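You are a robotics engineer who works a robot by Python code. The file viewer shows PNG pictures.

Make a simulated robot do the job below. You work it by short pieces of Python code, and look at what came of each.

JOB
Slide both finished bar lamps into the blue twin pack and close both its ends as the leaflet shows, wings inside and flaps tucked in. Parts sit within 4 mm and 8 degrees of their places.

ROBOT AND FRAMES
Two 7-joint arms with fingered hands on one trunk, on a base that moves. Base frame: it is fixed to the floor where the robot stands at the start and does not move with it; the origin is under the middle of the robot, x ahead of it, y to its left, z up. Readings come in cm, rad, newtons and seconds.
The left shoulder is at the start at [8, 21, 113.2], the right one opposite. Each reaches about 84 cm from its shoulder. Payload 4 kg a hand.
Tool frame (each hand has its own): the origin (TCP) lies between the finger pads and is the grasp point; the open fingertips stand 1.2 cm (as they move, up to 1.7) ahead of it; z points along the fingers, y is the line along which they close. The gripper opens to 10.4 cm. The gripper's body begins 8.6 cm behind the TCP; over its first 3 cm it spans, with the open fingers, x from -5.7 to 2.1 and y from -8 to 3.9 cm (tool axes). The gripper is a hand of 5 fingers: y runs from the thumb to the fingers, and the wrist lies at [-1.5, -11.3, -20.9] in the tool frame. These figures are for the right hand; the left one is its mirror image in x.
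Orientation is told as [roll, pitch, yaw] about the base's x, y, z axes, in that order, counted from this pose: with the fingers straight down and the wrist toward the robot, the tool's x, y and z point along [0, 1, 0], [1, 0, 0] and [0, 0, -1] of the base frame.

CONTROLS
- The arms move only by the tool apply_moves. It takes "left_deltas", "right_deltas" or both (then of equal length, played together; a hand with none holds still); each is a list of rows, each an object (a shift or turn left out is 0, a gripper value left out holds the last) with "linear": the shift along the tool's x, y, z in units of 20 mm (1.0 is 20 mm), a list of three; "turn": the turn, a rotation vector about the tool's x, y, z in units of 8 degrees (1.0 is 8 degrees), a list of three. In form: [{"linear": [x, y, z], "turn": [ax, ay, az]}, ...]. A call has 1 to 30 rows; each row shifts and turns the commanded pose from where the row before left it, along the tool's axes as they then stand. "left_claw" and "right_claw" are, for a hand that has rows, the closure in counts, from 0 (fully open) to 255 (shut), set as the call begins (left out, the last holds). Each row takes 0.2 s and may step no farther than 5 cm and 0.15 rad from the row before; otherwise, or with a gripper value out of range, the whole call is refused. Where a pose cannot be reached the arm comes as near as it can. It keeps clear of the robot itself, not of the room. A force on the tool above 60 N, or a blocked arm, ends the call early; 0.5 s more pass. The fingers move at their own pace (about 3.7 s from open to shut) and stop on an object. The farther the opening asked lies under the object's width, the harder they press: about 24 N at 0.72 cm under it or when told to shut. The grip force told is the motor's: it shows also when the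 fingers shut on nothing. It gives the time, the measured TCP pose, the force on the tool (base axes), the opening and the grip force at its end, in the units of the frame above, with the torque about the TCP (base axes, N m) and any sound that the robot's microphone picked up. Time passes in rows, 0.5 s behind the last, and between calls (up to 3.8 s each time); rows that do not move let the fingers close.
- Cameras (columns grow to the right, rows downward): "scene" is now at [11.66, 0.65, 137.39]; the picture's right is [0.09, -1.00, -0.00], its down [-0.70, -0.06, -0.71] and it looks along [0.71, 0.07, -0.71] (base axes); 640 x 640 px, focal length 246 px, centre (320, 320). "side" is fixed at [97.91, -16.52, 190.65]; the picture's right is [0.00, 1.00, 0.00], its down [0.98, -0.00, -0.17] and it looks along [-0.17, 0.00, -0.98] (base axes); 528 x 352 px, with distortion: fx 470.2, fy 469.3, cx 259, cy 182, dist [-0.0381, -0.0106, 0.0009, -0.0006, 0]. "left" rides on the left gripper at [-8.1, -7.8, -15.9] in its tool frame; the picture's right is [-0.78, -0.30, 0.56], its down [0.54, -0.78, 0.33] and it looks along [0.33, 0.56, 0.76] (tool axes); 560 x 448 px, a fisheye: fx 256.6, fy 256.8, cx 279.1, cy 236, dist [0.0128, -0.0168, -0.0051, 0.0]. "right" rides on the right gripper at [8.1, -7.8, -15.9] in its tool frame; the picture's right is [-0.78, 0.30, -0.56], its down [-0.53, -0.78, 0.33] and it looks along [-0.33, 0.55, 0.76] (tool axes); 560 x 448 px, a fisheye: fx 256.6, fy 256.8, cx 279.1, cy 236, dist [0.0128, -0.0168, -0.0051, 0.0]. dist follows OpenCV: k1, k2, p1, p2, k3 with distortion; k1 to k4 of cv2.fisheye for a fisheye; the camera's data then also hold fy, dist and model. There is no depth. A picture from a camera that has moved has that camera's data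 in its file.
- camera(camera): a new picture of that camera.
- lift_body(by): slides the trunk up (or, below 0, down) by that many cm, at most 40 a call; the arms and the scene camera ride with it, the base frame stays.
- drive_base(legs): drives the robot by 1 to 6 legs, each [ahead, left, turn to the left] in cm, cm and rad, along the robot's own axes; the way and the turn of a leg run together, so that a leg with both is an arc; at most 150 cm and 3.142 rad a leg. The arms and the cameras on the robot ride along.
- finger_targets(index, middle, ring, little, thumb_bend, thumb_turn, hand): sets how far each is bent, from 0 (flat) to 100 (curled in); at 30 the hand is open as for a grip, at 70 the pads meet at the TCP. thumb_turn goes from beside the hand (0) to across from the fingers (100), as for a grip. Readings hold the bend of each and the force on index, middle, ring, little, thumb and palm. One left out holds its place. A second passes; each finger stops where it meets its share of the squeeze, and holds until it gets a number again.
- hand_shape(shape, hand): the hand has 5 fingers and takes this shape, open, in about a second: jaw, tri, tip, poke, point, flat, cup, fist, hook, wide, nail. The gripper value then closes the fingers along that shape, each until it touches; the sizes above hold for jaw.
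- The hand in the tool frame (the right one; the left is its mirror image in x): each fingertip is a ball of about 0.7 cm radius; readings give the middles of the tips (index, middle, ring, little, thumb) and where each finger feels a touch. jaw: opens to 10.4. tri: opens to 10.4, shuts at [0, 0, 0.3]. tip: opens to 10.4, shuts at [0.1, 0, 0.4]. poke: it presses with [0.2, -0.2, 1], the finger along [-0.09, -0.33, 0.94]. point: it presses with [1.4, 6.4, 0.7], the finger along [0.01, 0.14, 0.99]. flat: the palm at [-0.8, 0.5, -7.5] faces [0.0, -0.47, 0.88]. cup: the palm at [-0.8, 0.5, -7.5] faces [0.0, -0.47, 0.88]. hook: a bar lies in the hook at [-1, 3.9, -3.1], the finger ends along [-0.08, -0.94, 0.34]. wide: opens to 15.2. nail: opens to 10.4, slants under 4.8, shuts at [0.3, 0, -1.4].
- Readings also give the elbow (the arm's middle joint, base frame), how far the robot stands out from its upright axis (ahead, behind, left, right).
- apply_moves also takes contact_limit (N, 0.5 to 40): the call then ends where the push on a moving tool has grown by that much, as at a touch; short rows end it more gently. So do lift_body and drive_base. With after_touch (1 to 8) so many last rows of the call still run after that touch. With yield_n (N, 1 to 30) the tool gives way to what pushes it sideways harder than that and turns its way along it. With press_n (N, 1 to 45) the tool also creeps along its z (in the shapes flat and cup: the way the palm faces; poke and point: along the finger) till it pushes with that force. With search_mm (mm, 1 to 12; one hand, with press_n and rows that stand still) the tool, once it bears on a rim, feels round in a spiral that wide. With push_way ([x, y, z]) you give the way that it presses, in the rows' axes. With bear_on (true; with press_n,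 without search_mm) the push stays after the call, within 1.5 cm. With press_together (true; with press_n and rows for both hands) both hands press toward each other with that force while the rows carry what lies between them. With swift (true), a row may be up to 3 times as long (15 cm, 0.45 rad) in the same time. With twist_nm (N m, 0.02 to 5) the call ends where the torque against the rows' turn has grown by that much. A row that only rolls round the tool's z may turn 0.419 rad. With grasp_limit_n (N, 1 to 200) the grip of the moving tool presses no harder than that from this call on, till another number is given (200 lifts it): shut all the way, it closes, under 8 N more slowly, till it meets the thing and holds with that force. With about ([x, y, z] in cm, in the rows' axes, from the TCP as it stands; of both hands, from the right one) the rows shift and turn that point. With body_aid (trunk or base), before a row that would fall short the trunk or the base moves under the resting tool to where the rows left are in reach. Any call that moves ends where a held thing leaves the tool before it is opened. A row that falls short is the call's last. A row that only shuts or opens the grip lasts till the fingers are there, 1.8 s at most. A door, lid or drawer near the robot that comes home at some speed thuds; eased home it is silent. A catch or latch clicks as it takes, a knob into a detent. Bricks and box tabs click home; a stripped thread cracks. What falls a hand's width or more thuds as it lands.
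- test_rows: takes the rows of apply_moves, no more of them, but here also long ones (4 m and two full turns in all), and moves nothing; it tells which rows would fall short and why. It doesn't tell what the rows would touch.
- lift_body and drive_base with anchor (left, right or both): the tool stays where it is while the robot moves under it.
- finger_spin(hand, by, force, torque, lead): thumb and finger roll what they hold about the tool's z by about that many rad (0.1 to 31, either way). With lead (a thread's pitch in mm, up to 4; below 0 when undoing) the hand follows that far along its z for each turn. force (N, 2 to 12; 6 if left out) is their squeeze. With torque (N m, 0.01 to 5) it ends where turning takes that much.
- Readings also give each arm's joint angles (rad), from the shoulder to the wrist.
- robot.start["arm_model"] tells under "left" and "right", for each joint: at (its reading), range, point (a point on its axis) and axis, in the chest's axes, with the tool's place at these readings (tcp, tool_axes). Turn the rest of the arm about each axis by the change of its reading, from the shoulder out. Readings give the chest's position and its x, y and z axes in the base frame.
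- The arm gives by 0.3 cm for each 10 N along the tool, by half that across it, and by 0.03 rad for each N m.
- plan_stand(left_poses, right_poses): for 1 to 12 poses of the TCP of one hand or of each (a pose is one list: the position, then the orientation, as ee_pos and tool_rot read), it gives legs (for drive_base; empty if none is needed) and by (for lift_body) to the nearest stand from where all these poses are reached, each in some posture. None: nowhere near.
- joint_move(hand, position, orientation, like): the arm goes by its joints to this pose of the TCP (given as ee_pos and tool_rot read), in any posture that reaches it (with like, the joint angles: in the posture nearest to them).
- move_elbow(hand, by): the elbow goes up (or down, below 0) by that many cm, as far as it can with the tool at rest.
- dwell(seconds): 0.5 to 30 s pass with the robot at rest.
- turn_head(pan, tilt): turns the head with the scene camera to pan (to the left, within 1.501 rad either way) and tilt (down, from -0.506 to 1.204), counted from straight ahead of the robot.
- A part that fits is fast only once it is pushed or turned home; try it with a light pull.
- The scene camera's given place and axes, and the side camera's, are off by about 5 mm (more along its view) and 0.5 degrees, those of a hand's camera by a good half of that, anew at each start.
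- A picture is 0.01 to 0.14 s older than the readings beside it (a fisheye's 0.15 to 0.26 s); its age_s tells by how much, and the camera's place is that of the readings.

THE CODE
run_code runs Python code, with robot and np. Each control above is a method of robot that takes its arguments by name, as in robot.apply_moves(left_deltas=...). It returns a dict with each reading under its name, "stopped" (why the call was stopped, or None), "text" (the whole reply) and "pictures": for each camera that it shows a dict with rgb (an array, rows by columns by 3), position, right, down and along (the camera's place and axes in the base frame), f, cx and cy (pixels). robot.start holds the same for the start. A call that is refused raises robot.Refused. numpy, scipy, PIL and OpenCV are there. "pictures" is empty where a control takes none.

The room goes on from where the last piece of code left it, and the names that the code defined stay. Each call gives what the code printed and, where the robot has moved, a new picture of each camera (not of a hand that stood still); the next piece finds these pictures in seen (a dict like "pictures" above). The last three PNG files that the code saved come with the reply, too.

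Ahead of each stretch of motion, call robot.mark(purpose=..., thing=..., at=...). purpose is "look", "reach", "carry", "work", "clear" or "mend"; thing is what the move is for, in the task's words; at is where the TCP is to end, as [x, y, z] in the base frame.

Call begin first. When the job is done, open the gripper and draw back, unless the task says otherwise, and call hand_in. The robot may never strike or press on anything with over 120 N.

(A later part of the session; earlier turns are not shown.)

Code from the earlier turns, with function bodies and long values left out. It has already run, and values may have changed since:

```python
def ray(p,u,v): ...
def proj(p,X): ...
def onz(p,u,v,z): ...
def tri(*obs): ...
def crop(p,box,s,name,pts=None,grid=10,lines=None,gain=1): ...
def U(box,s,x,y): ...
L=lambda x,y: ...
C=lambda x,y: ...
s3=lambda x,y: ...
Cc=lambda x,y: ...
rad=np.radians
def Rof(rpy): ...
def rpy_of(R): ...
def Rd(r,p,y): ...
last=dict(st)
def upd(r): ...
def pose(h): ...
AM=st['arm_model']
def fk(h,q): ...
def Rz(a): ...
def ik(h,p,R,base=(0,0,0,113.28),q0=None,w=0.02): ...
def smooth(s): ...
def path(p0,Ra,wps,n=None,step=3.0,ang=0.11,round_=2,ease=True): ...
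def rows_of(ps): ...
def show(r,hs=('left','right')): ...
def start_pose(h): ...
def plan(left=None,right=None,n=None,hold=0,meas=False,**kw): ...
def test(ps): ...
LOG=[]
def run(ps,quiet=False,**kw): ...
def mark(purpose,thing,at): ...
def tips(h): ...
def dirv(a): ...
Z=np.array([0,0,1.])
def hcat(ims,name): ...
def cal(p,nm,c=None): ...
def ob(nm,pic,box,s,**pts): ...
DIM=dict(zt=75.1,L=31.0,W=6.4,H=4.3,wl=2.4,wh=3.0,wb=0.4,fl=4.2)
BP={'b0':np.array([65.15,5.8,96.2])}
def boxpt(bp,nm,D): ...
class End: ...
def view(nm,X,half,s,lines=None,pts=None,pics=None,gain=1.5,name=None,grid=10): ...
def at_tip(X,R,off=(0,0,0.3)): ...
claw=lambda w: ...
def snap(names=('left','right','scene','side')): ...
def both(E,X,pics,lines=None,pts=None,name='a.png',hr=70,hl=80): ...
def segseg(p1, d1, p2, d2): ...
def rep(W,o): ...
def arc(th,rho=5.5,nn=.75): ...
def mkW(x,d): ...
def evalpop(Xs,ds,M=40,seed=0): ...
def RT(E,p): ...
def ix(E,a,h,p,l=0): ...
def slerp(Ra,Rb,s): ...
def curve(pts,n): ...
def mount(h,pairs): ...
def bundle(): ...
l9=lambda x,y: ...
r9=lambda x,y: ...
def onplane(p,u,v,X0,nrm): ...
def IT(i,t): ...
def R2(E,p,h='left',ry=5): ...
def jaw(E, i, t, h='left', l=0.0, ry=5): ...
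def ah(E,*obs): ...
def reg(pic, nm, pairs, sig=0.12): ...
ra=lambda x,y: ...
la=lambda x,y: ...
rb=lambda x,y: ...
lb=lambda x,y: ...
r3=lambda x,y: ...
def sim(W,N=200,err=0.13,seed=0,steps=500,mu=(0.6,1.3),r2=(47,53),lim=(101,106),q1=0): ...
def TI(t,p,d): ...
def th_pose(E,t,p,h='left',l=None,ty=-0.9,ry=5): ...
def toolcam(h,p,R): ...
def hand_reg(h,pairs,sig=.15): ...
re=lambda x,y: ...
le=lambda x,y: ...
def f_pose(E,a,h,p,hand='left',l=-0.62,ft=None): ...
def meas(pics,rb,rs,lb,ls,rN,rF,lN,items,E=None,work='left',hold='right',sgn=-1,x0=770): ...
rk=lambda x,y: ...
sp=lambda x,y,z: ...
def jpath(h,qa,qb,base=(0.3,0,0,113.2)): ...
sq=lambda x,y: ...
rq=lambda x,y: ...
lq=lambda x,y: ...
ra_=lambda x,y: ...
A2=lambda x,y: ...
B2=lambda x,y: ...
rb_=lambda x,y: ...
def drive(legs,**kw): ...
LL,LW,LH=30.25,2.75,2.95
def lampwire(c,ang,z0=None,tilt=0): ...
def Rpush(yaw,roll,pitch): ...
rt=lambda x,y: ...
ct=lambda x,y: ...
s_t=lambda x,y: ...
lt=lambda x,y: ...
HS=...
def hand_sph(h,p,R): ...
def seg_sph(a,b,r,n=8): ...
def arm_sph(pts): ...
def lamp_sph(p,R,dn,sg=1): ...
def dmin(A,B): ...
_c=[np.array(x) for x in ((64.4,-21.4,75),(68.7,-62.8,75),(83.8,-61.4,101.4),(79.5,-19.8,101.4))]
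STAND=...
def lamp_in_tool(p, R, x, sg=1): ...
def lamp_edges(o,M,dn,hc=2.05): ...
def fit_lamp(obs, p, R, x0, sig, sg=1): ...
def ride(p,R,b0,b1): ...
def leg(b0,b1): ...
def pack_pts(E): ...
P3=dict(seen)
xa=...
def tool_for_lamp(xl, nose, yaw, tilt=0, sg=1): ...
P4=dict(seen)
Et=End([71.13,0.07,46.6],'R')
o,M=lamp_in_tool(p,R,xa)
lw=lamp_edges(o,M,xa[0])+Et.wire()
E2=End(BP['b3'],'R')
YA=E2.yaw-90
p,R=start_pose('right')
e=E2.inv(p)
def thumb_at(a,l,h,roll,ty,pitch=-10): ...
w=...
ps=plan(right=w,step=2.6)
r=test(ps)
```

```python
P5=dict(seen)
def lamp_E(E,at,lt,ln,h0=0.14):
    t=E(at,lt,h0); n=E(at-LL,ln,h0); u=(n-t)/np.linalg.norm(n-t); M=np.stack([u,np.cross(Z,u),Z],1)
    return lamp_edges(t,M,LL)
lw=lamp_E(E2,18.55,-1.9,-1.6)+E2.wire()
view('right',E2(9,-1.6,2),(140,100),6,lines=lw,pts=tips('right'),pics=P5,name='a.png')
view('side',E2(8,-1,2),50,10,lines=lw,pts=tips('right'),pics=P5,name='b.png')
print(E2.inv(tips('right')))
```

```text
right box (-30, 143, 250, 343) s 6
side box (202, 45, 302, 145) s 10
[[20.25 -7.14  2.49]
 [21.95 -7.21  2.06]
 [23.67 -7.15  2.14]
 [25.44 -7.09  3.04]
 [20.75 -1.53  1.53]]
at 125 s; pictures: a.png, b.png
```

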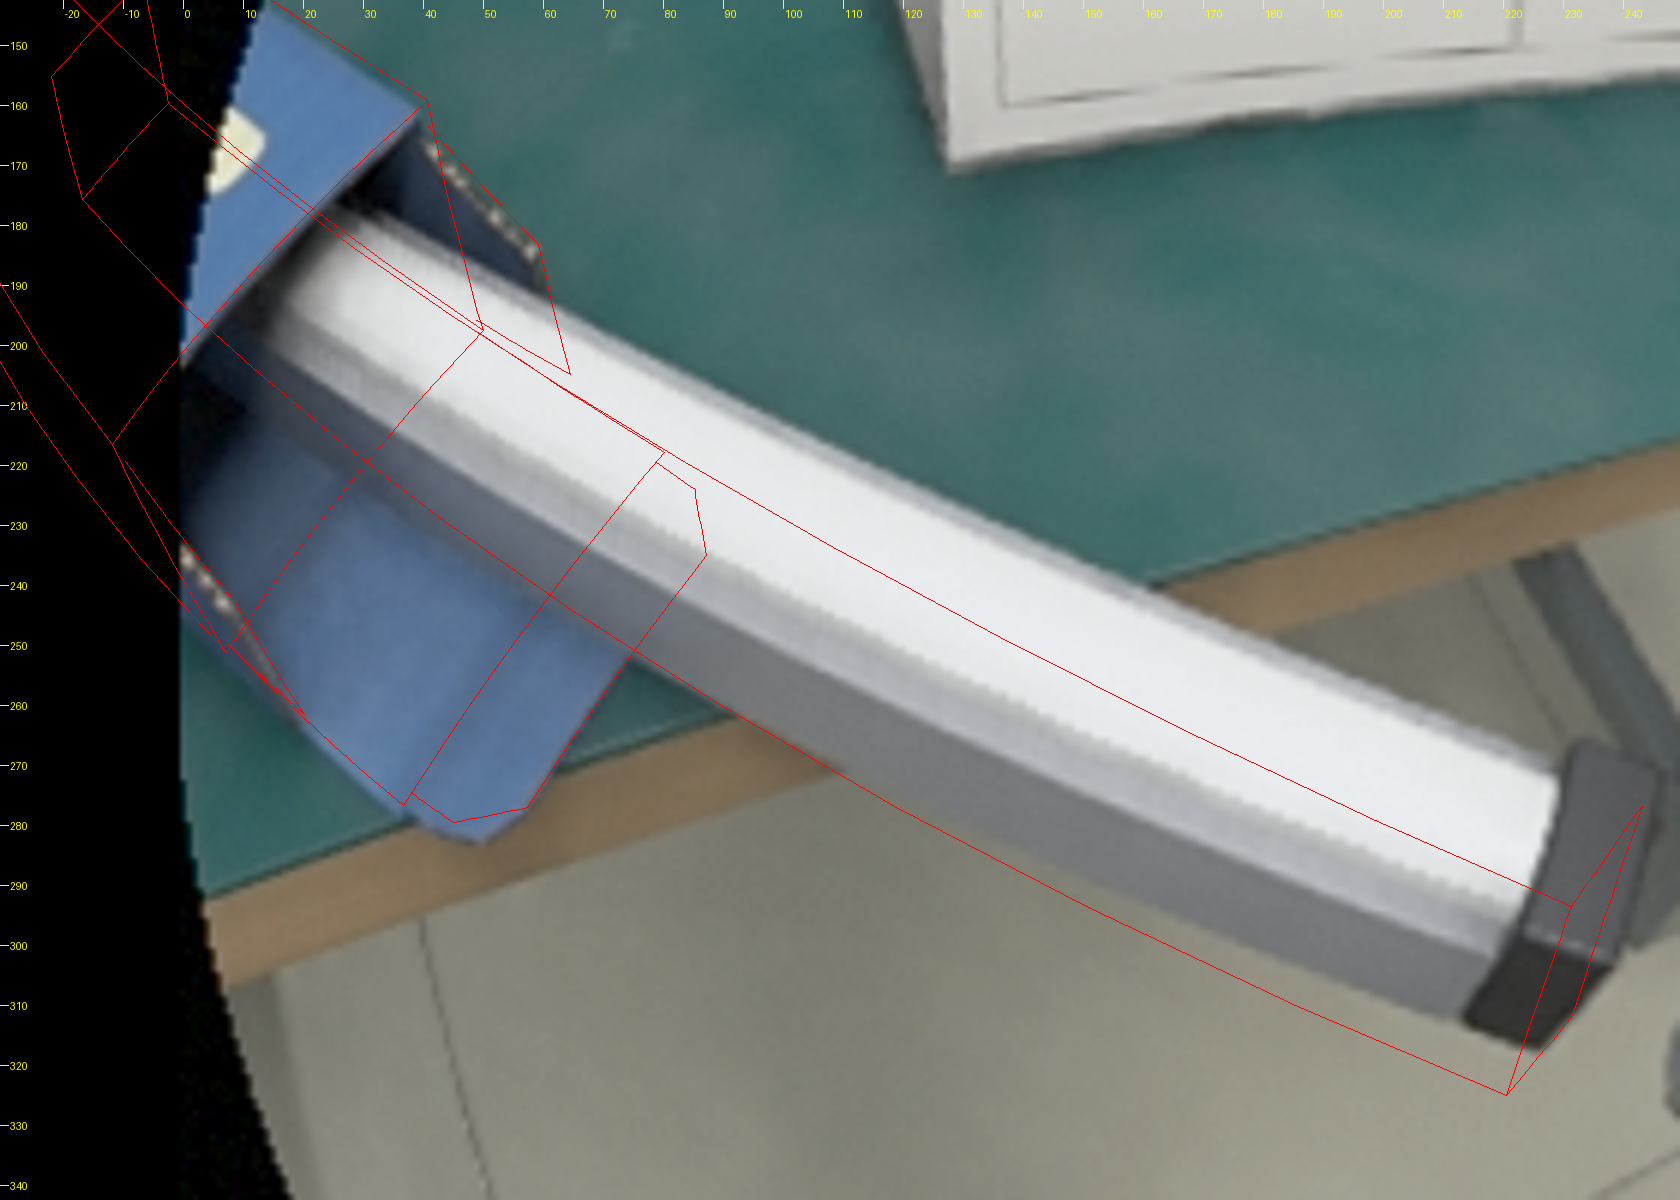

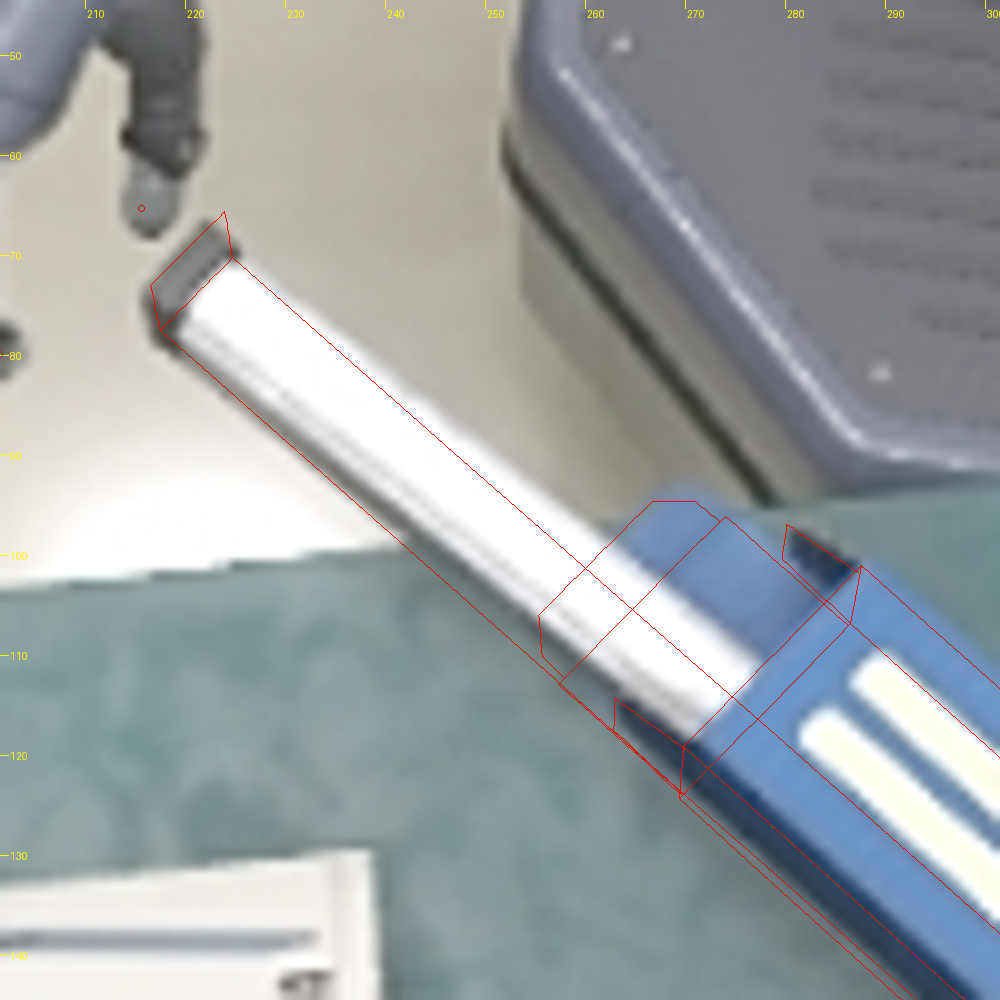

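```python
cr=cal(P5['right'],'right'); zt=DIM['zt']
for nm,uv,h in (('tail TL',(238.7,302.8),3.08),('tail TR',(245.7,270.5),3.08),('tail BL',(226.2,317.8),0.13),('mouth TR',(40.3,161.3),4.44),('edge at flap',U((-30,143),6,380,492),0.14),('edge mid',U((-30,143),6,900,795),0.14),('edge tail',U((-30,143),6,1440,1015),0.14),('flapL',U((-30,143),6,403,820),0.14),('wingL',U((-30,143),6,228,608),3.04),('wingR',U((-30,143),6,533,253),3.04)):
    print(nm,E2.inv(onz(cr,*uv,zt+h)).round(2))
cs=cal(P5['side'],'side')
for nm,uv,h in (('tail TL',U((202,45),10,215,220),3.08),('tail TR',U((202,45),10,143,297),3.08),('mouth TL',U((202,45),10,866,559),4.44)):
    print(nm,E2.inv(onz(cs,*uv,zt+h)).round(2))
```

```text
tail TL [18.81 -1.33  3.08]
tail TR [18.55 -3.85  3.08]
tail BL [18.77 -1.23  0.13]
mouth TR [ 0.17 -3.06  4.44]
edge at flap [ 0.73 -0.12  0.14]
edge mid [10.29 -0.61  0.14]
edge tail [17.47 -1.15  0.14]
flapL [4.51 3.31 0.14]
wingL [2.35 3.29 3.04]
wingR [ 2.42 -3.02  3.04]
tail TL [18.58 -0.86  3.08]
tail TR [18.46 -3.63  3.08]
mouth TL [0.03 3.44 4.44]
at 125 s; pictures: none, as the robot has not moved
```

```python
def simpush(lt,ln,off,pts,c,wall=(-1.75,9)):
    # x inward, y left; sticking push on the tail at offset off
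    th=np.arctan2(ln-lt,LL); X=np.array([LL/2,(lt+ln)/2]); pts=np.array(pts,float)
    xs=np.linspace(0,pts[-1,0],200); ys=np.interp(xs,pts[:,0],pts[:,1]); out=[]
    for i in range(1,200):
        v=np.array([xs[i]-xs[i-1],ys[i]-ys[i-1]]); r=Rz(th)[:2,:2]@[-LL/2,off]; k=np.array([-r[1],r[0]])
        F=np.linalg.solve(np.eye(2)+np.outer(k,k)/c**2,v); X+=F; th+=k@F/c**2
        if i%66==0: out.append((round(X[1]-LL/2*np.sin(th),2),round(X[1]+LL/2*np.sin(th),2)))
    return np.array(out).ravel()
for off in (0.3,0.6,0.9):
    for c in (7.5,15):
        print(off,c,simpush(-2.45,-1.0,off,[(0,0),(6,1.1),(19.3,1.1)],c))
```

```text
0.3 7.5 [-1.35 -1.68 -1.35 -2.05 -1.35 -2.57]
0.3 15 [-1.35 -0.94 -1.35 -0.99 -1.35 -1.04]
0.6 7.5 [-1.35 -1.92 -1.35 -2.63 -1.35 -3.62]
0.6 15 [-1.35 -1.08 -1.35 -1.31 -1.35 -1.58]
0.9 7.5 [-1.35 -2.15 -1.35 -3.2  -1.34 -4.65]
0.9 15 [-1.35 -1.23 -1.35 -1.62 -1.35 -2.11]
at 125 s; pictures: none, as the robot has not moved
```

```python
w=[thumb_at(19.3,-1.95,1.75,13,-2.92),thumb_at(13.3,-0.9,1.7,19,-2.92),thumb_at(6.5,-0.85,1.62,25,-2.92)]
ps=plan(right=w,step=1.3,round_=1); r=test(ps)
print([round(dmin(hand_sph('right',*k),STAND),1) for k in ps['right']][-3:])
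if r['text'].startswith('every row'):
    mark('work','first bar lamp',w[-1][0])
    run(ps)
    print(E2.inv(tips('right')))
```

```text
n 13 every row is in reach
right fingertips at the last pose, as now bent (base frame): [[60.6, -20.4, 77.6], [59.6, -21.5, 76.9], [58.4, -22.6, 76.6], [57.1, -24.1, 77.0], [56.4, -16.7, 76.5]]
[np.float64(4.6), np.float64(4.1), np.float64(3.8)]
right err [-0.2   0.17 -0.17] [ 0.03 -0.11  0.37]
t 128.4 stopped: None
right pos [58.17, -18.66, 77.1] rot [ 25.4  -9.1 -47.2] F [-0.9, 0.2, 0.5] T [0.01, 0.02, 0.01] w 4.14 gf 0.1 ff [0.1, 0.0, 0.0, 0.1, 0.4, 0.0] q [1.354, 0.536, -1.904, 1.918, -0.232, -1.155, 1.583] elb [16.0, -30.95, 87.66]
  | left_touch: [[-0.62, 3.11, 0.52], [1.14, 2.94, 0.4], [2.78, 2.97, 0.0], -, [0.02, -3.41, 0.29]]
  | right_touch: [-, -, -, -, [0.66, -2.98, 0.79]]
  | right joints allow a turn about the tool's z of: [1.745, -6.109]
  | robot x, y, heading: [11.97, 7.37, -0.15]
  | chest position: [12.03, 6.92, 113.08]
[[ 6.25 -6.19  2.48]
 [ 7.81 -6.27  1.68]
 [ 9.51 -6.21  1.38]
 [11.43 -6.16  1.87]
 [ 6.54 -0.58  1.45]]
at 128 s; pictures: scene, right, side
```

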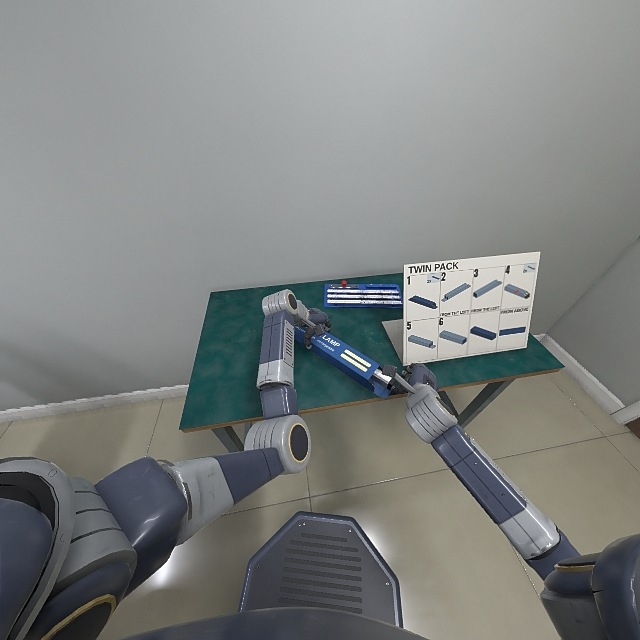

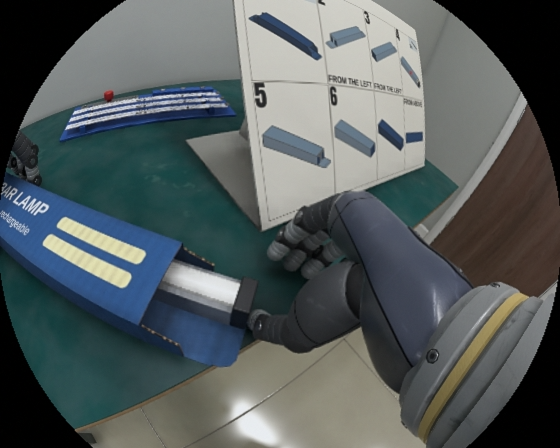

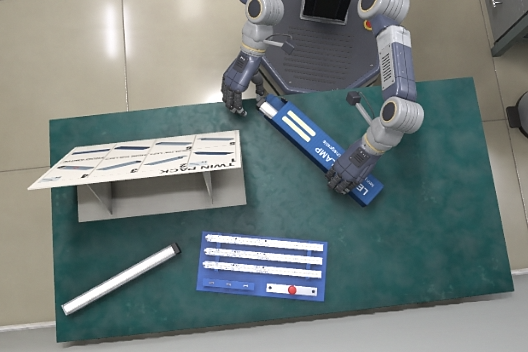

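```python
P6=dict(seen)
lw=lamp_E(E2,5.8,-1.2,-1.6)+E2.wire()
view('right',E2(3,0,2),(90,75),9,lines=lw,pts=tips('right'),pics=P6,name='a.png')
view('side',E2(3,-1,2),30,14,lines=lw,pts=tips('right'),pics=P6,name='b.png')
crop(P6['right'],(230,0,440,230),6,'c.png',grid=0)
```

```text
right box (119, 235, 299, 385) s 9
side box (237, 78, 297, 138) s 14
at 128 s; pictures: a.png, b.png, c.png
```

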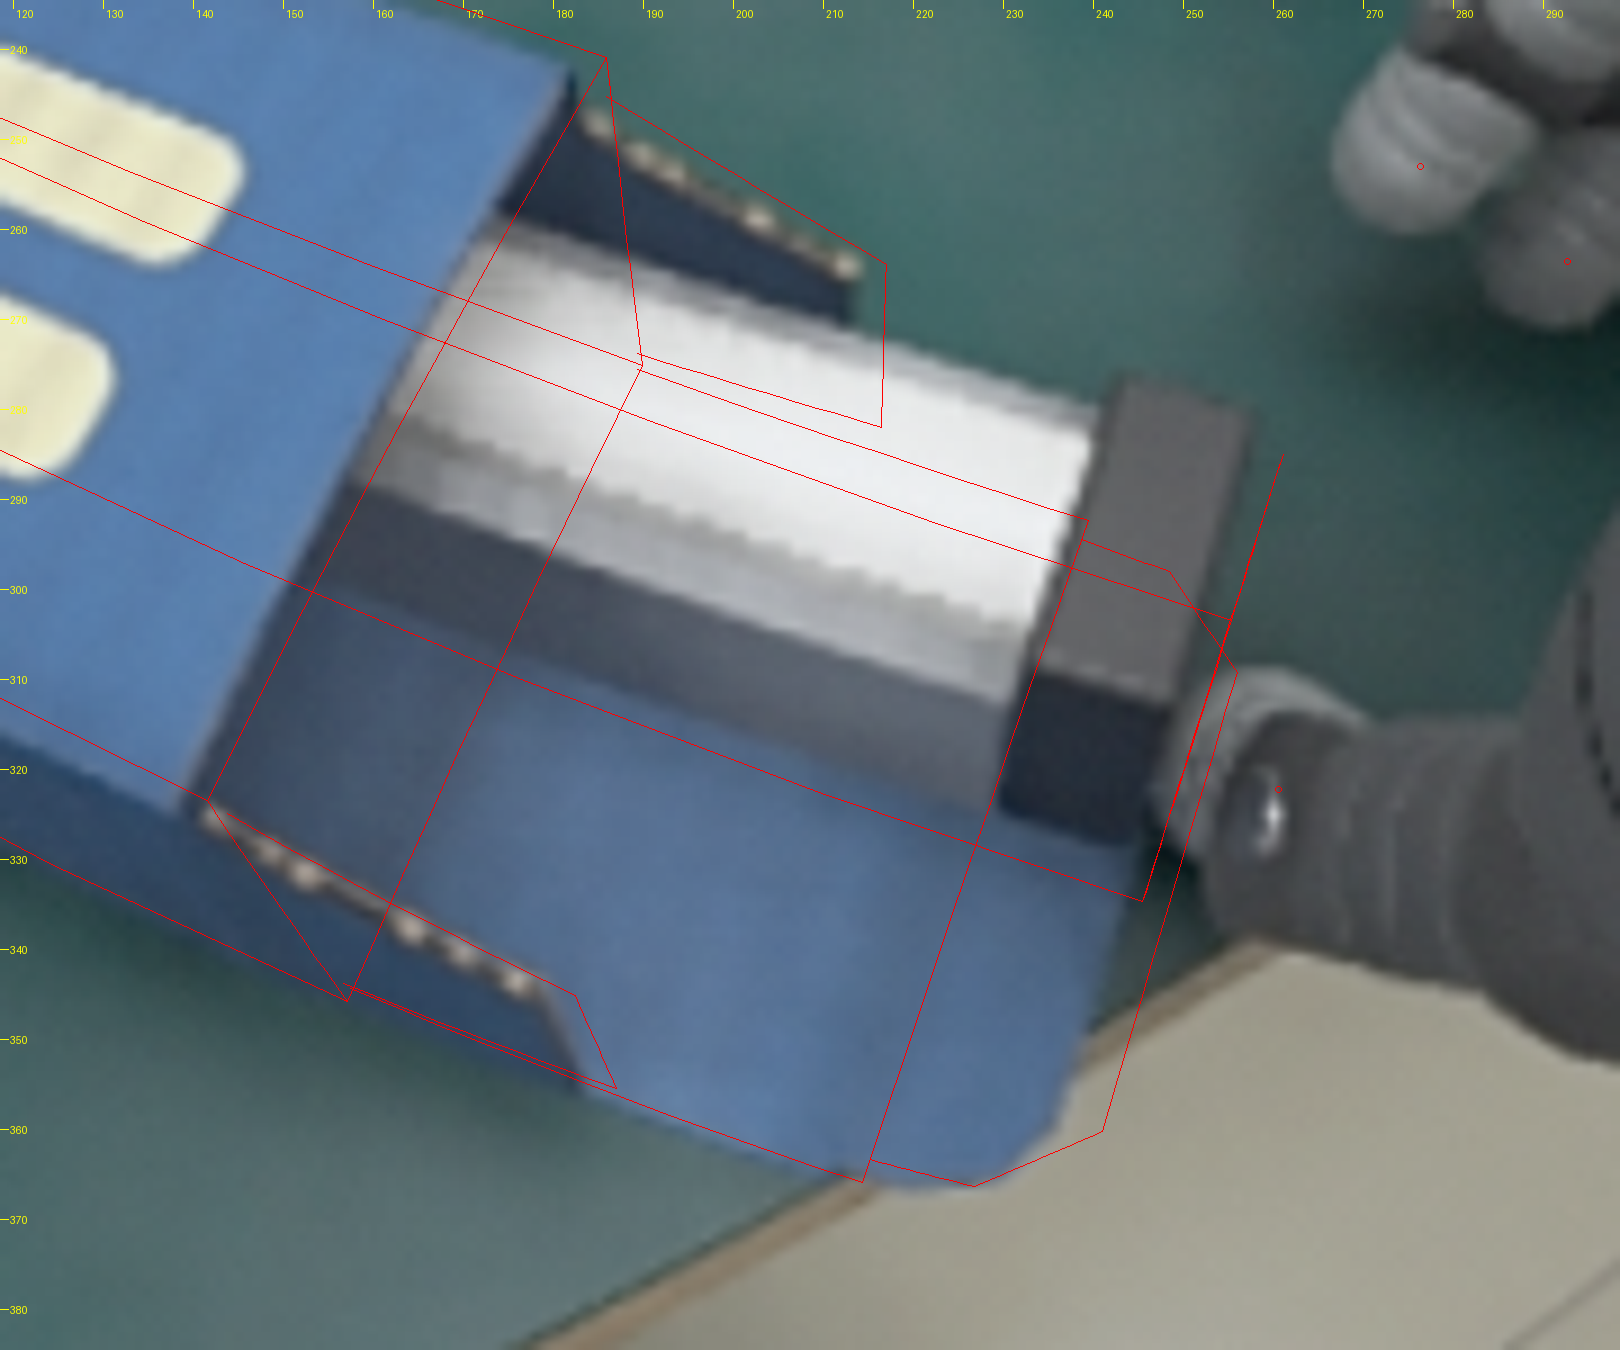

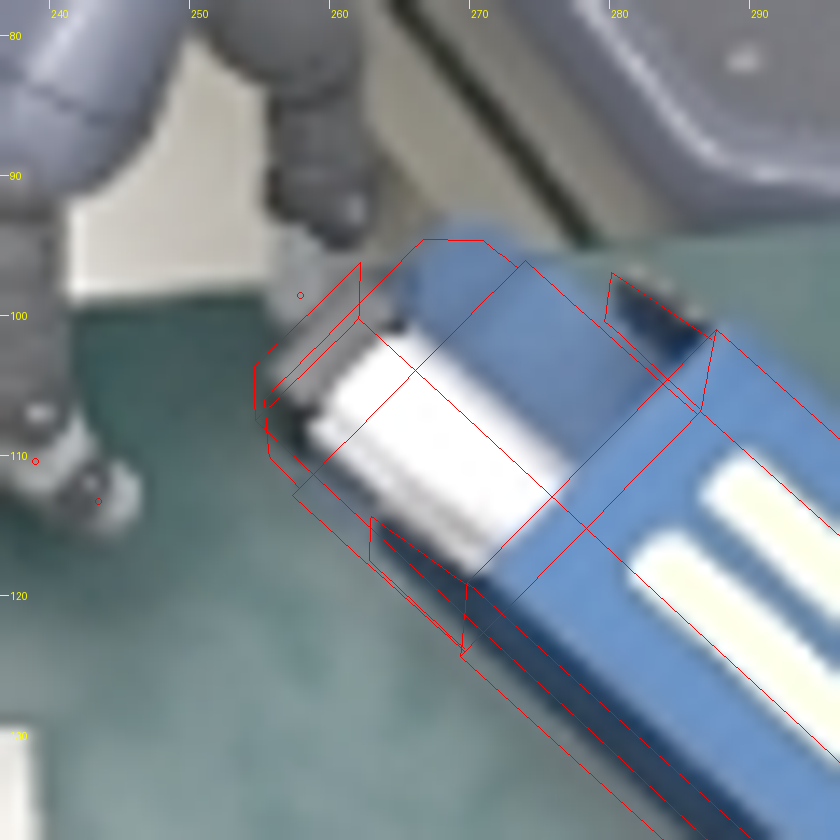

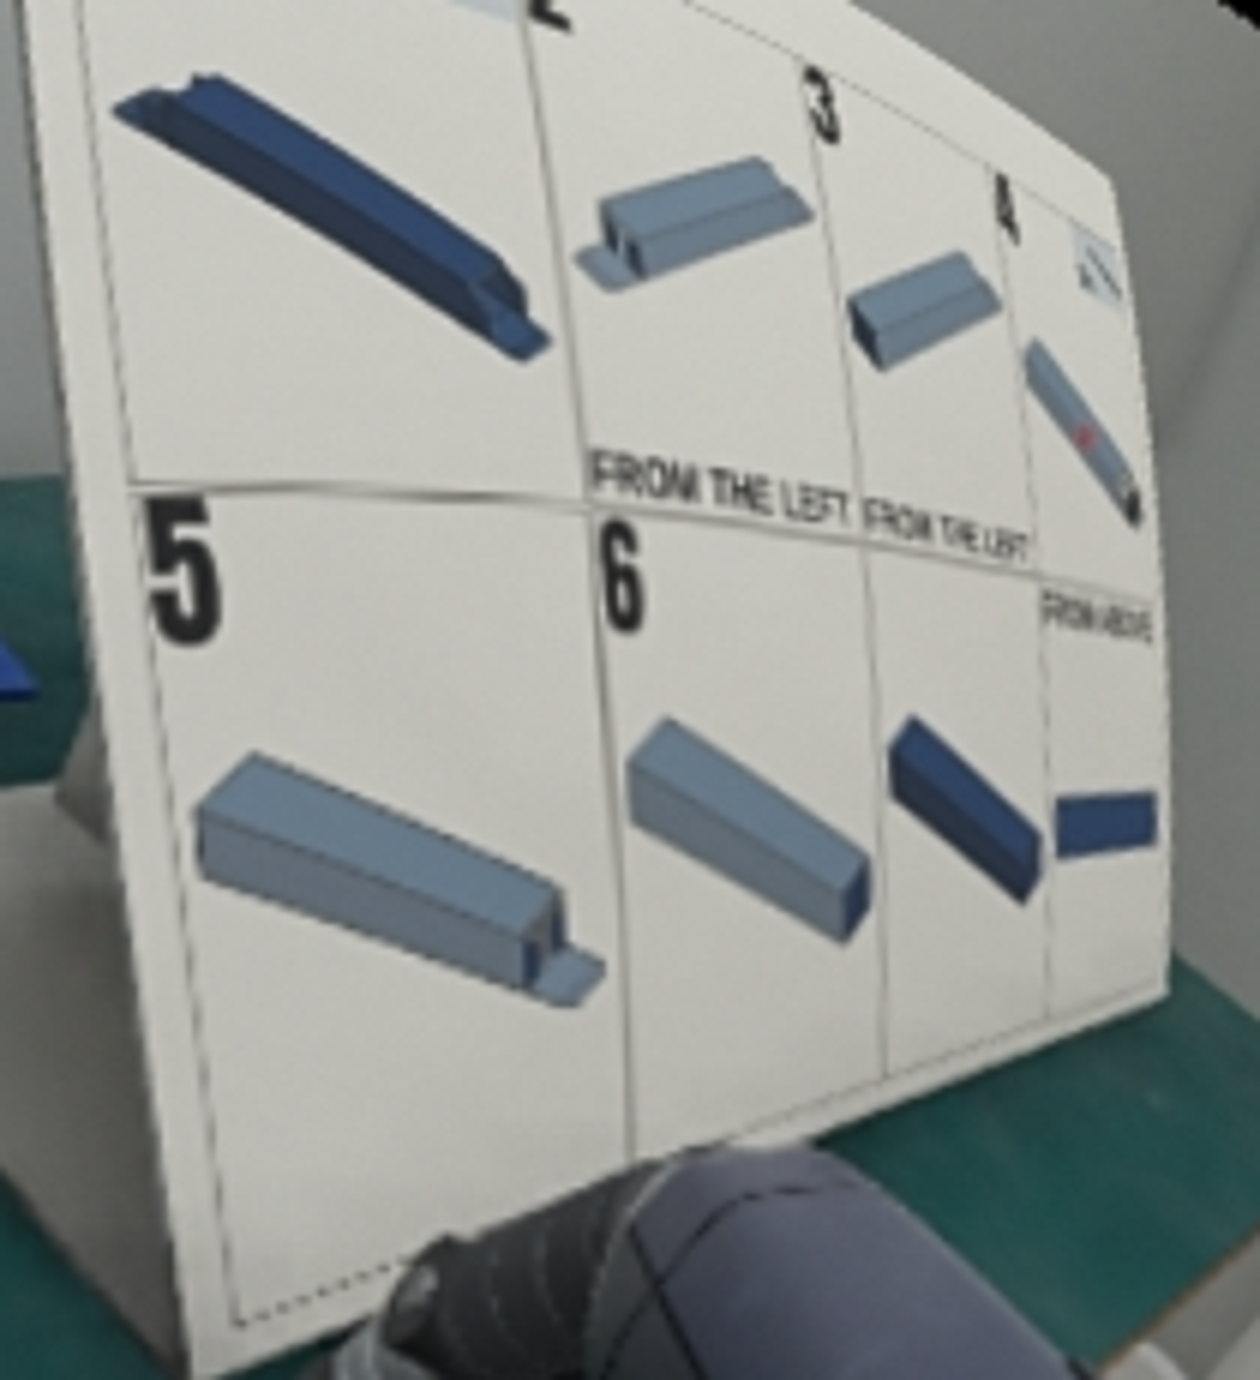

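```python
cr=cal(P6['right'],'right'); B=(119,235)
for nm,xy,h in (('mouth TL',(178,814),4.44),('mouth TR',(571,65),4.44),('tail TL',(1172,708),3.08),('tail TR',(1258,408),3.08),('tail BL',(1135,848),.13),('cap inner TL',(1037,668),3.08),('ch mouth',(345,485),2.1),('ch cap',(1010,705),2.1),('bot mouth',(320,588),.13),('bot cap',(990,815),.13),('far mouth',(497,215),2.1),('far cap',(1100,408),2.1),('tongue tip',(1085,1040),.1),('flapL',(835,1175),.1)):
    print(nm,E2.inv(onz(cr,*U(B,9,*xy),zt+h)).round(2))
```

```text
mouth TL [-0.14  3.41  4.44]
mouth TR [-0.22 -3.06  4.44]
tail TL [ 5.58 -0.26  3.08]
tail TR [ 5.53 -2.92  3.08]
tail BL [ 5.6  -0.27  0.13]
cap inner TL [ 4.57 -0.24  3.08]
ch mouth [-1.14 -0.16  2.1 ]
ch cap [ 4.4  -0.32  2.1 ]
bot mouth [-1.72  0.    0.13]
bot cap [ 4.38 -0.16  0.13]
far mouth [-1.11 -2.99  2.1 ]
far cap [ 4.29 -3.08  2.1 ]
tongue tip [5.66 1.45 0.1 ]
flapL [4.13 3.16 0.1 ]
at 128 s; pictures: none, as the robot has not moved
```

```python
w=[thumb_at(0.12,-0.65,1.72,32,-2.92)]
ps=plan(right=w,step=1.0); r=test(ps)
print([(round(dmin(hand_sph('right',*k),STAND),1),round(dmin(hand_sph('right',*k),hand_sph('left',*pose('left'))),1)) for k in ps['right']][-3:])
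if r['text'].startswith('every row'):
    mark('work','first bar lamp',w[-1][0])
    run(ps,contact_limit=4)
    print(E2.inv(tips('right')))
```

```text
n 8 every row is in reach
right fingertips at the last pose, as now bent (base frame): [[64.8, -15.7, 77.8], [63.8, -16.7, 76.8], [62.7, -17.8, 76.3], [61.3, -19.3, 76.5], [60.7, -11.9, 76.7]]
[(np.float64(2.7), np.float64(10.1)), (np.float64(2.8), np.float64(9.6)), (np.float64(3.0), np.float64(9.2))]
right err [-0.18  0.03 -0.  ] [-0.31 -0.02  0.31]
t 131.4 stopped: None
right pos [62.36, -14.08, 77.32] rot [ 32.2  -8.7 -48.3] F [-0.8, -0.4, 0.3] T [-0.01, -0.03, 0.04] w 4.16 gf 0.1 ff [0.1, 0.0, 0.1, 0.1, 0.5, 0.0] q [1.086, 0.429, -1.688, 1.798, -0.314, -1.101, 1.662] elb [19.06, -27.59, 86.07]
  | left_touch: [[-0.54, 3.08, 0.51], [1.11, 3.02, 0.41], [2.72, 3.04, 0.05], -, [0.0, -3.41, 0.37]]
  | right_touch: [-, -, -, -, [0.4, -3.18, 1.22]]
  | right joints allow a turn about the tool's z of: [1.92, -6.283]
  | robot x, y, heading: [11.97, 7.37, -0.15]
  | chest position: [12.14, 6.75, 113.14]
[[ 0.09 -6.1   2.77]
 [ 1.55 -6.18  1.8 ]
 [ 3.2  -6.12  1.3 ]
 [ 5.16 -6.07  1.56]
 [ 0.25 -0.49  1.71]]
at 131 s; pictures: scene, right, side
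```

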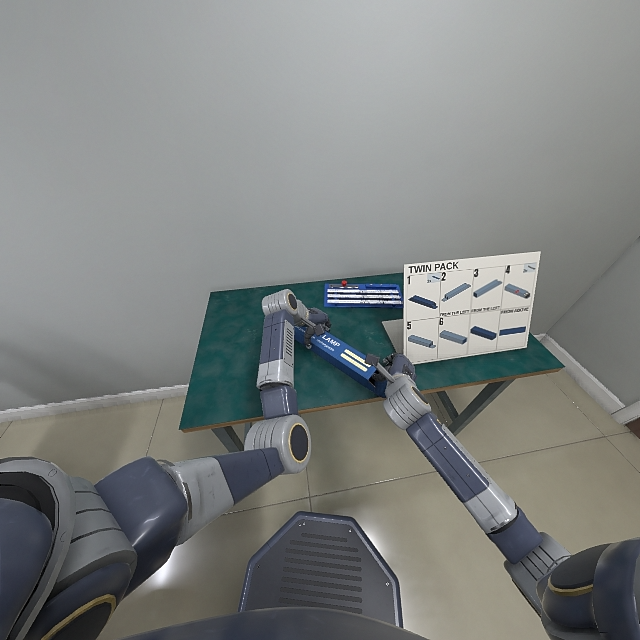

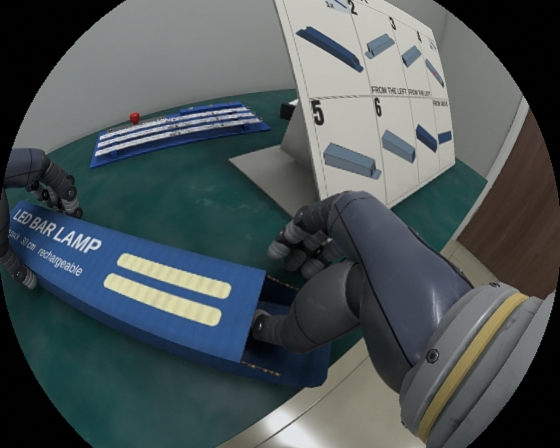

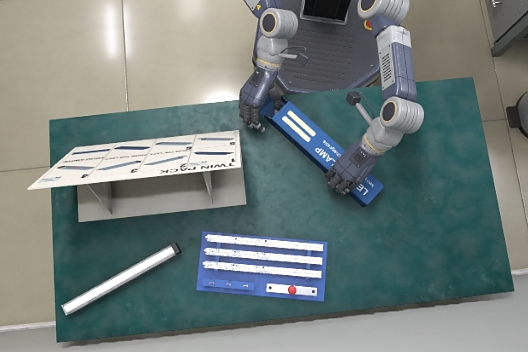

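```python
P7=dict(seen)
p,R=pose('right'); print('touch',E2.inv(p+R@[0.4,-3.18,1.22]))
def chain(h,poses,base,q):
    out=[]
    for p,R in poses:
        q,e,pts=ik(h,p,R,base,q); out.append((q,e,pts))
    return out
# how well does my IK follow the robot's own choice of elbow?
for a,b in zip(LOG[-6:-1],LOG[-5:]):
    A=path(np.array(a['right_ee_pos']),Rof(a['right_tool_rot']),[(np.array(b['right_ee_pos']),Rof(b['right_tool_rot']))],n=12)
    o=chain('right',A,(11.97,7.37,-0.15,113.1),a['right_joint angles']); print(o[-1][2][3].round(1),b['right_elbow'])
print(np.round(AM['right']['point'],1),np.round(AM['right']['axis'],2),AM['right']['at'],AM['right']['tcp'],AM['right']['tool_axes'])
# lamp B and stand from several views
lwB=lampwire((101.5,-49.0),-60.6)+[(_c[i],_c[(i+1)%4]) for i in range(4)]
view('side',(92,-48,80),(110,75),6,lines=lwB,pics=P7,name='a.png')
hcat([view('left',(92,-40,80),(110,70),4,lines=lwB,pics=P3),view('scene',(80,-42,75),(110,110),4,lines=lwB+[(np.array([68.6,-65.7,0]),np.array([68.6,-65.7,72]))],pics=P7)],'b.png')
```

```text
touch [-0.61 -0.4   1.09]
[ 11.4 -35.   91.8] [11.71, -35.1, 91.34]
[ 26.4 -30.5  89.5] [26.04, -30.14, 89.07]
[  7.  -35.2  93.6] [7.5, -36.44, 94.28]
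[ 15.4 -29.8  87.2] [16.0, -30.95, 87.66]
[ 18.9 -27.6  86.1] [19.06, -27.59, 86.07]
[[  7.7 -20.9   7. ]
 [  7.8 -20.9   0. ]
 [  7.9 -29.1  -3.7]
 [  6.8 -47.7 -13.6]
 [ 12.6 -45.2  -6.1]
 [ 26.2 -43.9   9. ]
 [ 30.5 -43.9   3.4]] [[ 0.   -0.   -1.  ]
 [-1.   -0.02 -0.  ]
 [ 0.01 -0.91 -0.41]
 [-0.7  -0.31  0.65]
 [ 0.67  0.06  0.74]
 [ 0.05 -1.    0.04]
 [ 0.6   0.   -0.8 ]] [1.55544, 1.14546, -0.79779, 1.93051, 1.27182, -1.75947, 0.06178] [37.67, -42.43, -11.89] [[-0.0011, 1.0, -0.0005], [1.0, 0.0011, 0.0035], [0.0035, -0.0005, -1.0]]
side box (14, 162, 234, 312) s 6
left box (185, -39, 405, 101) s 4
scene box (336, 216, 556, 436) s 4
at 131 s; pictures: a.png, b.png
```

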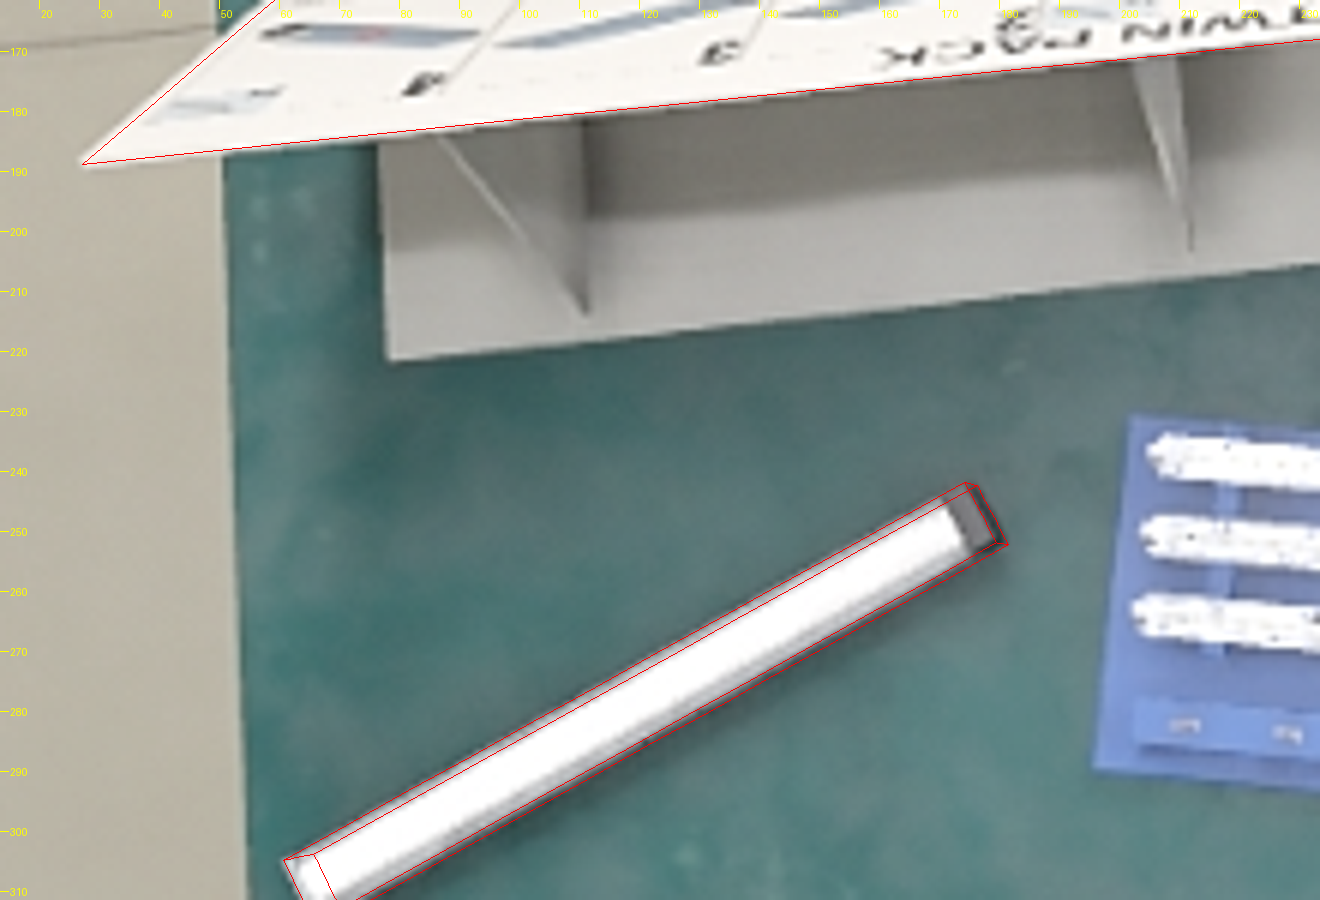

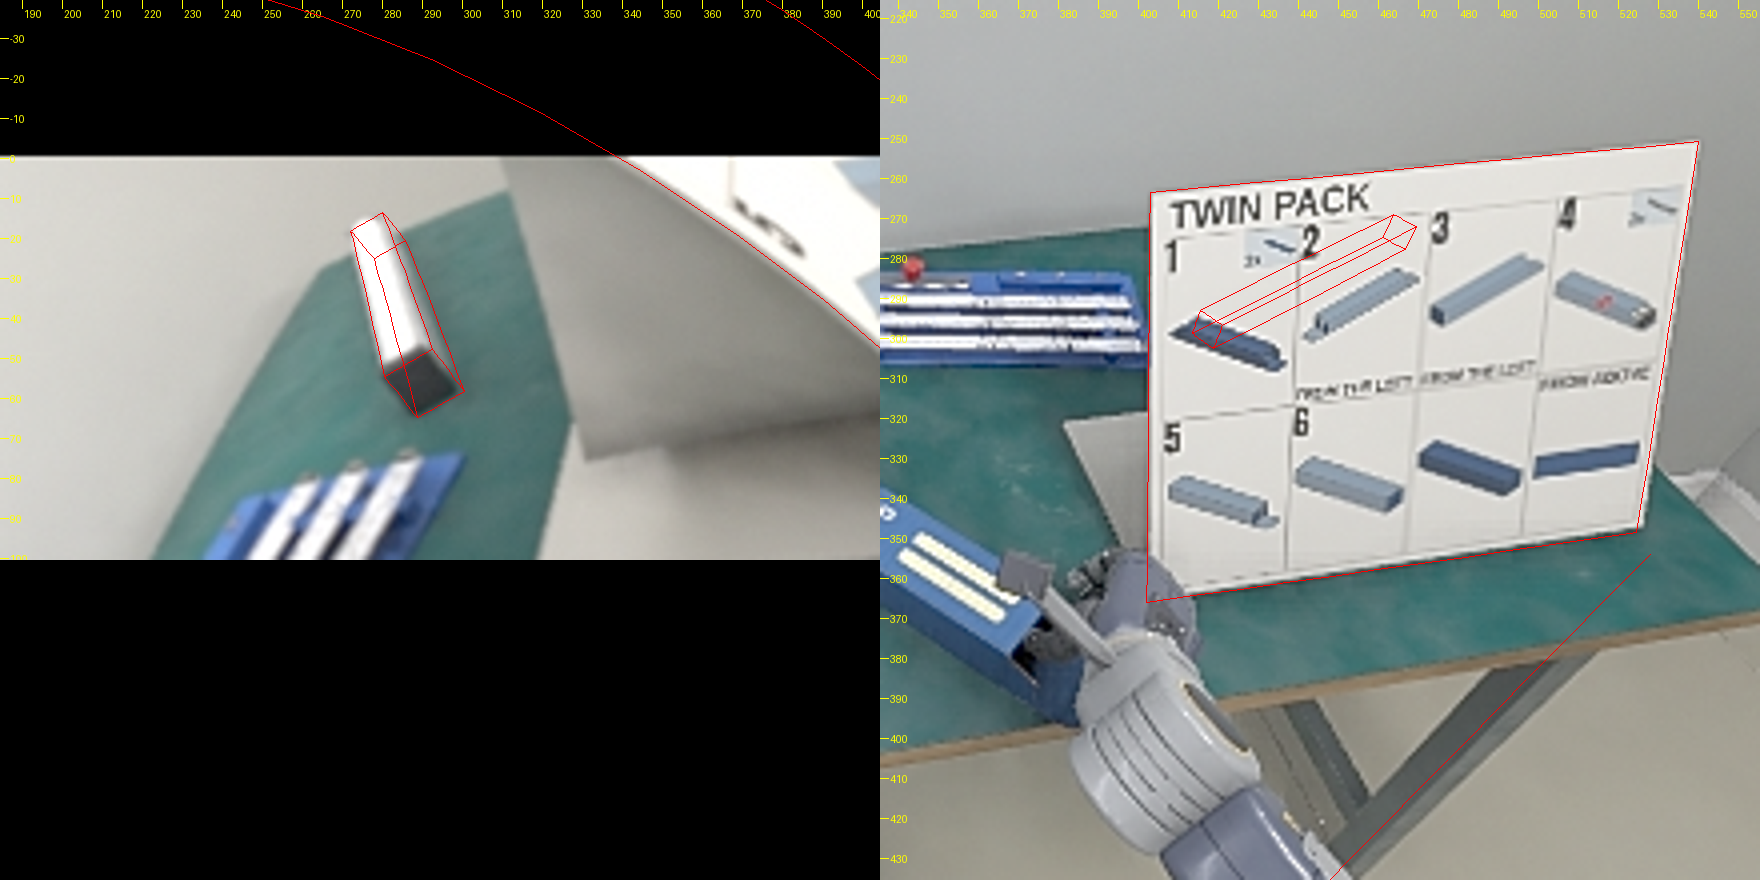

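```python
HS[12,3]=6.0
uB=dirv(-60.6); cB=np.array([101.55,-49.0,76.7]); gB=cB-3.3*uB
def swivel_set(h,p,R,base):
    out=[]
    for q0 in ([0.3,0.6,-0.5,1.3,0,-0.5,0],[0.5,0.8,-1.2,1.3,0.5,-0.5,0.5],[0.5,0.9,-1.8,1.3,1,-0.5,0.5],[0.7,1.0,-2.4,1.2,1,-0.5,0.5],[1.2,1.0,-2.5,1.2,1,-0.5,0.5]):
        q,e,pts=ik(h,p,R,base,q0); out.append((q,e,pts))
    return out
for base in [(47,-34,rad(35),144),(47,-28,rad(15),140),(48,-22,rad(0),136),(45,-15,rad(0),130)]:
  for ro,pi_ in ((0,0),(7,4)):
    RB=Rpush(29.4,ro,pi_); print(base,ro,pi_,'hand',round(dmin(hand_sph('right',gB,RB),STAND),1))
    for q,e,pts in swivel_set('right',gB,RB,base): print('   ',q.round(2),round(e,2),pts[3].round(0),'arm',round(dmin(arm_sph(pts),STAND),1))
```

```text
(47, -34, np.float64(0.6108652381980153), 144) 0 0 hand 2.4
    [ 0.9   0.09 -0.04  0.84  0.84 -0.6  -1.39] 0.0 [ 66. -47. 114.] arm -3.4
    [ 1.45  0.11 -0.71  0.84  0.9  -0.56 -1.32] 0.0 [ 66. -49. 114.] arm -3.4
    [ 1.59  0.66 -2.23  0.84  0.74  0.01  0.22] 0.0 [ 75. -64. 121.] arm -0.5
    [ 1.59  0.66 -2.23  0.84  0.75  0.01  0.22] 0.0 [ 75. -64. 121.] arm -0.5
    [ 1.59  0.66 -2.23  0.84  0.74  0.01  0.22] 0.0 [ 75. -64. 121.] arm -0.5
(47, -34, np.float64(0.6108652381980153), 144) 7 4 hand 4.5
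    [ 0.95  0.18 -0.08  0.76  0.77 -0.73 -1.27] 0.0 [ 69. -48. 114.] arm -1.2
    [ 1.5   0.25 -0.95  0.76  1.   -0.63 -1.14] 0.0 [ 68. -52. 115.] arm -1.3
    [ 1.29  0.84 -2.57  0.76  0.92  0.19  0.68] 0.0 [ 83. -62. 125.] arm 3.7
    [ 1.29  0.84 -2.57  0.76  0.92  0.19  0.68] 0.0 [ 83. -62. 125.] arm 3.7
    [ 1.29  0.84 -2.57  0.76  0.92  0.19  0.68] 0.0 [ 83. -62. 125.] arm 3.7
(47, -28, np.float64(0.2617993877991494), 140) 0 0 hand 2.4
    [ 0.71  0.2  -0.32  0.87  0.75 -0.65 -1.14] 0.0 [ 64. -49. 110.] arm -4.3
    [ 1.27  0.53 -1.69  0.87  1.18 -0.34 -0.69] 0.0 [ 67. -60. 114.] arm -3.4
    [ 1.06  0.84 -2.27  0.87  0.87 -0.01  0.37] 0.0 [ 75. -64. 121.] arm -0.5
    [ 1.06  0.84 -2.27  0.87  0.86 -0.01  0.37] 0.0 [ 75. -64. 121.] arm -0.5
    [ 1.06  0.84 -2.27  0.87  0.87 -0.01  0.37] 0.0 [ 75. -64. 121.] arm -0.5
(47, -28, np.float64(0.2617993877991494), 140) 7 4 hand 4.5
    [ 0.68  0.3  -0.29  0.77  0.75 -0.78 -1.08] 0.0 [ 67. -50. 111.] arm -2.4
    [ 1.09  0.43 -1.16  0.77  1.1  -0.63 -0.9 ] 0.0 [ 67. -56. 112.] arm -2.0
    [ 0.84  0.98 -2.57  0.77  0.63  0.2   1.12] 0.0 [ 81. -61. 125.] arm 3.1
    [ 0.84  0.98 -2.57  0.77  0.63  0.2   1.12] 0.0 [ 81. -61. 125.] arm 3.1
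    [ 1.13  0.67 -1.8   0.77  1.61 -0.39 -0.79] 0.0 [ 71. -62. 117.] arm -0.6
(48, -22, np.float64(0.0), 136) 0 0 hand 2.4
    [ 0.55  0.33 -0.44  0.87  0.75 -0.76 -1.06] 0.0 [ 63. -48. 107.] arm -3.9
    [ 0.93  0.54 -1.34  0.87  1.11 -0.55 -0.8 ] 0.0 [ 64. -56. 110.] arm -4.4
    [ 0.66  1.07 -2.5   0.87  0.92  0.11  0.7 ] 0.0 [ 77. -61. 123.] arm 0.3
    [ 0.65  1.08 -2.52  0.87  0.99  0.12  0.66] 0.0 [ 77. -60. 123.] arm 0.3
    [ 0.91  0.8  -1.9   0.87  1.54 -0.3  -0.65] 0.0 [ 68. -61. 116.] arm -3.0
(48, -22, np.float64(0.0), 136) 7 4 hand 4.5
    [ 0.48  0.44 -0.36  0.74  0.77 -0.88 -1.02] 0.0 [ 66. -49. 108.] arm -3.1
    [ 0.77  0.56 -1.1   0.74  1.15 -0.72 -0.88] 0.0 [ 66. -55. 110.] arm -2.4
    [ 0.83  0.7  -1.53  0.74  1.48 -0.58 -0.82] 0.0 [ 68. -59. 113.] arm -1.8
    [ 0.83  0.77 -1.7   0.74  1.65 -0.52 -0.82] 0.0 [ 69. -60. 115.] arm -1.3
    [ 0.83  0.78 -1.71  0.74  1.67 -0.51 -0.82] 0.0 [ 69. -60. 115.] arm -1.3
(45, -15, np.float64(0.0), 130) 0 0 hand 2.4
    [ 0.62  0.48 -0.37  0.89  0.75 -0.96 -1.09] 0.0 [ 63. -44. 103.] arm -3.4
    [ 0.95  0.64 -1.15  0.89  1.14 -0.77 -0.91] 0.0 [ 62. -51. 106.] arm -4.2
    [ 1.    0.82 -1.58  0.89  1.46 -0.6  -0.83] 0.0 [ 63. -56. 110.] arm -4.2
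    [ 0.99  0.89 -1.73  0.89  1.62 -0.52 -0.83] 0.0 [ 64. -57. 112.] arm -4.5
    [ 0.99  0.9  -1.74  0.89  1.63 -0.51 -0.83] 0.0 [ 64. -57. 112.] arm -4.5
(45, -15, np.float64(0.0), 130) 7 4 hand 4.5
    [ 0.56  0.59 -0.29  0.73  0.75 -1.07 -1.06] 0.0 [ 66. -45. 104.] arm -4.1
    [ 0.81  0.7  -0.99  0.73  1.18 -0.91 -0.94] 0.0 [ 65. -51. 106.] arm -3.0
    [ 0.88  0.84 -1.42  0.73  1.53 -0.77 -0.89] 0.0 [ 66. -54. 110.] arm -2.5
    [ 0.89  0.91 -1.61  0.73  1.72 -0.7  -0.9 ] 0.0 [ 67. -56. 112.] arm -2.1
    [ 0.89  0.91 -1.63  0.73  1.74 -0.69 -0.9 ] 0.0 [ 67. -56. 112.] arm -2.1
at 131 s; pictures: none, as the robot has not moved
```

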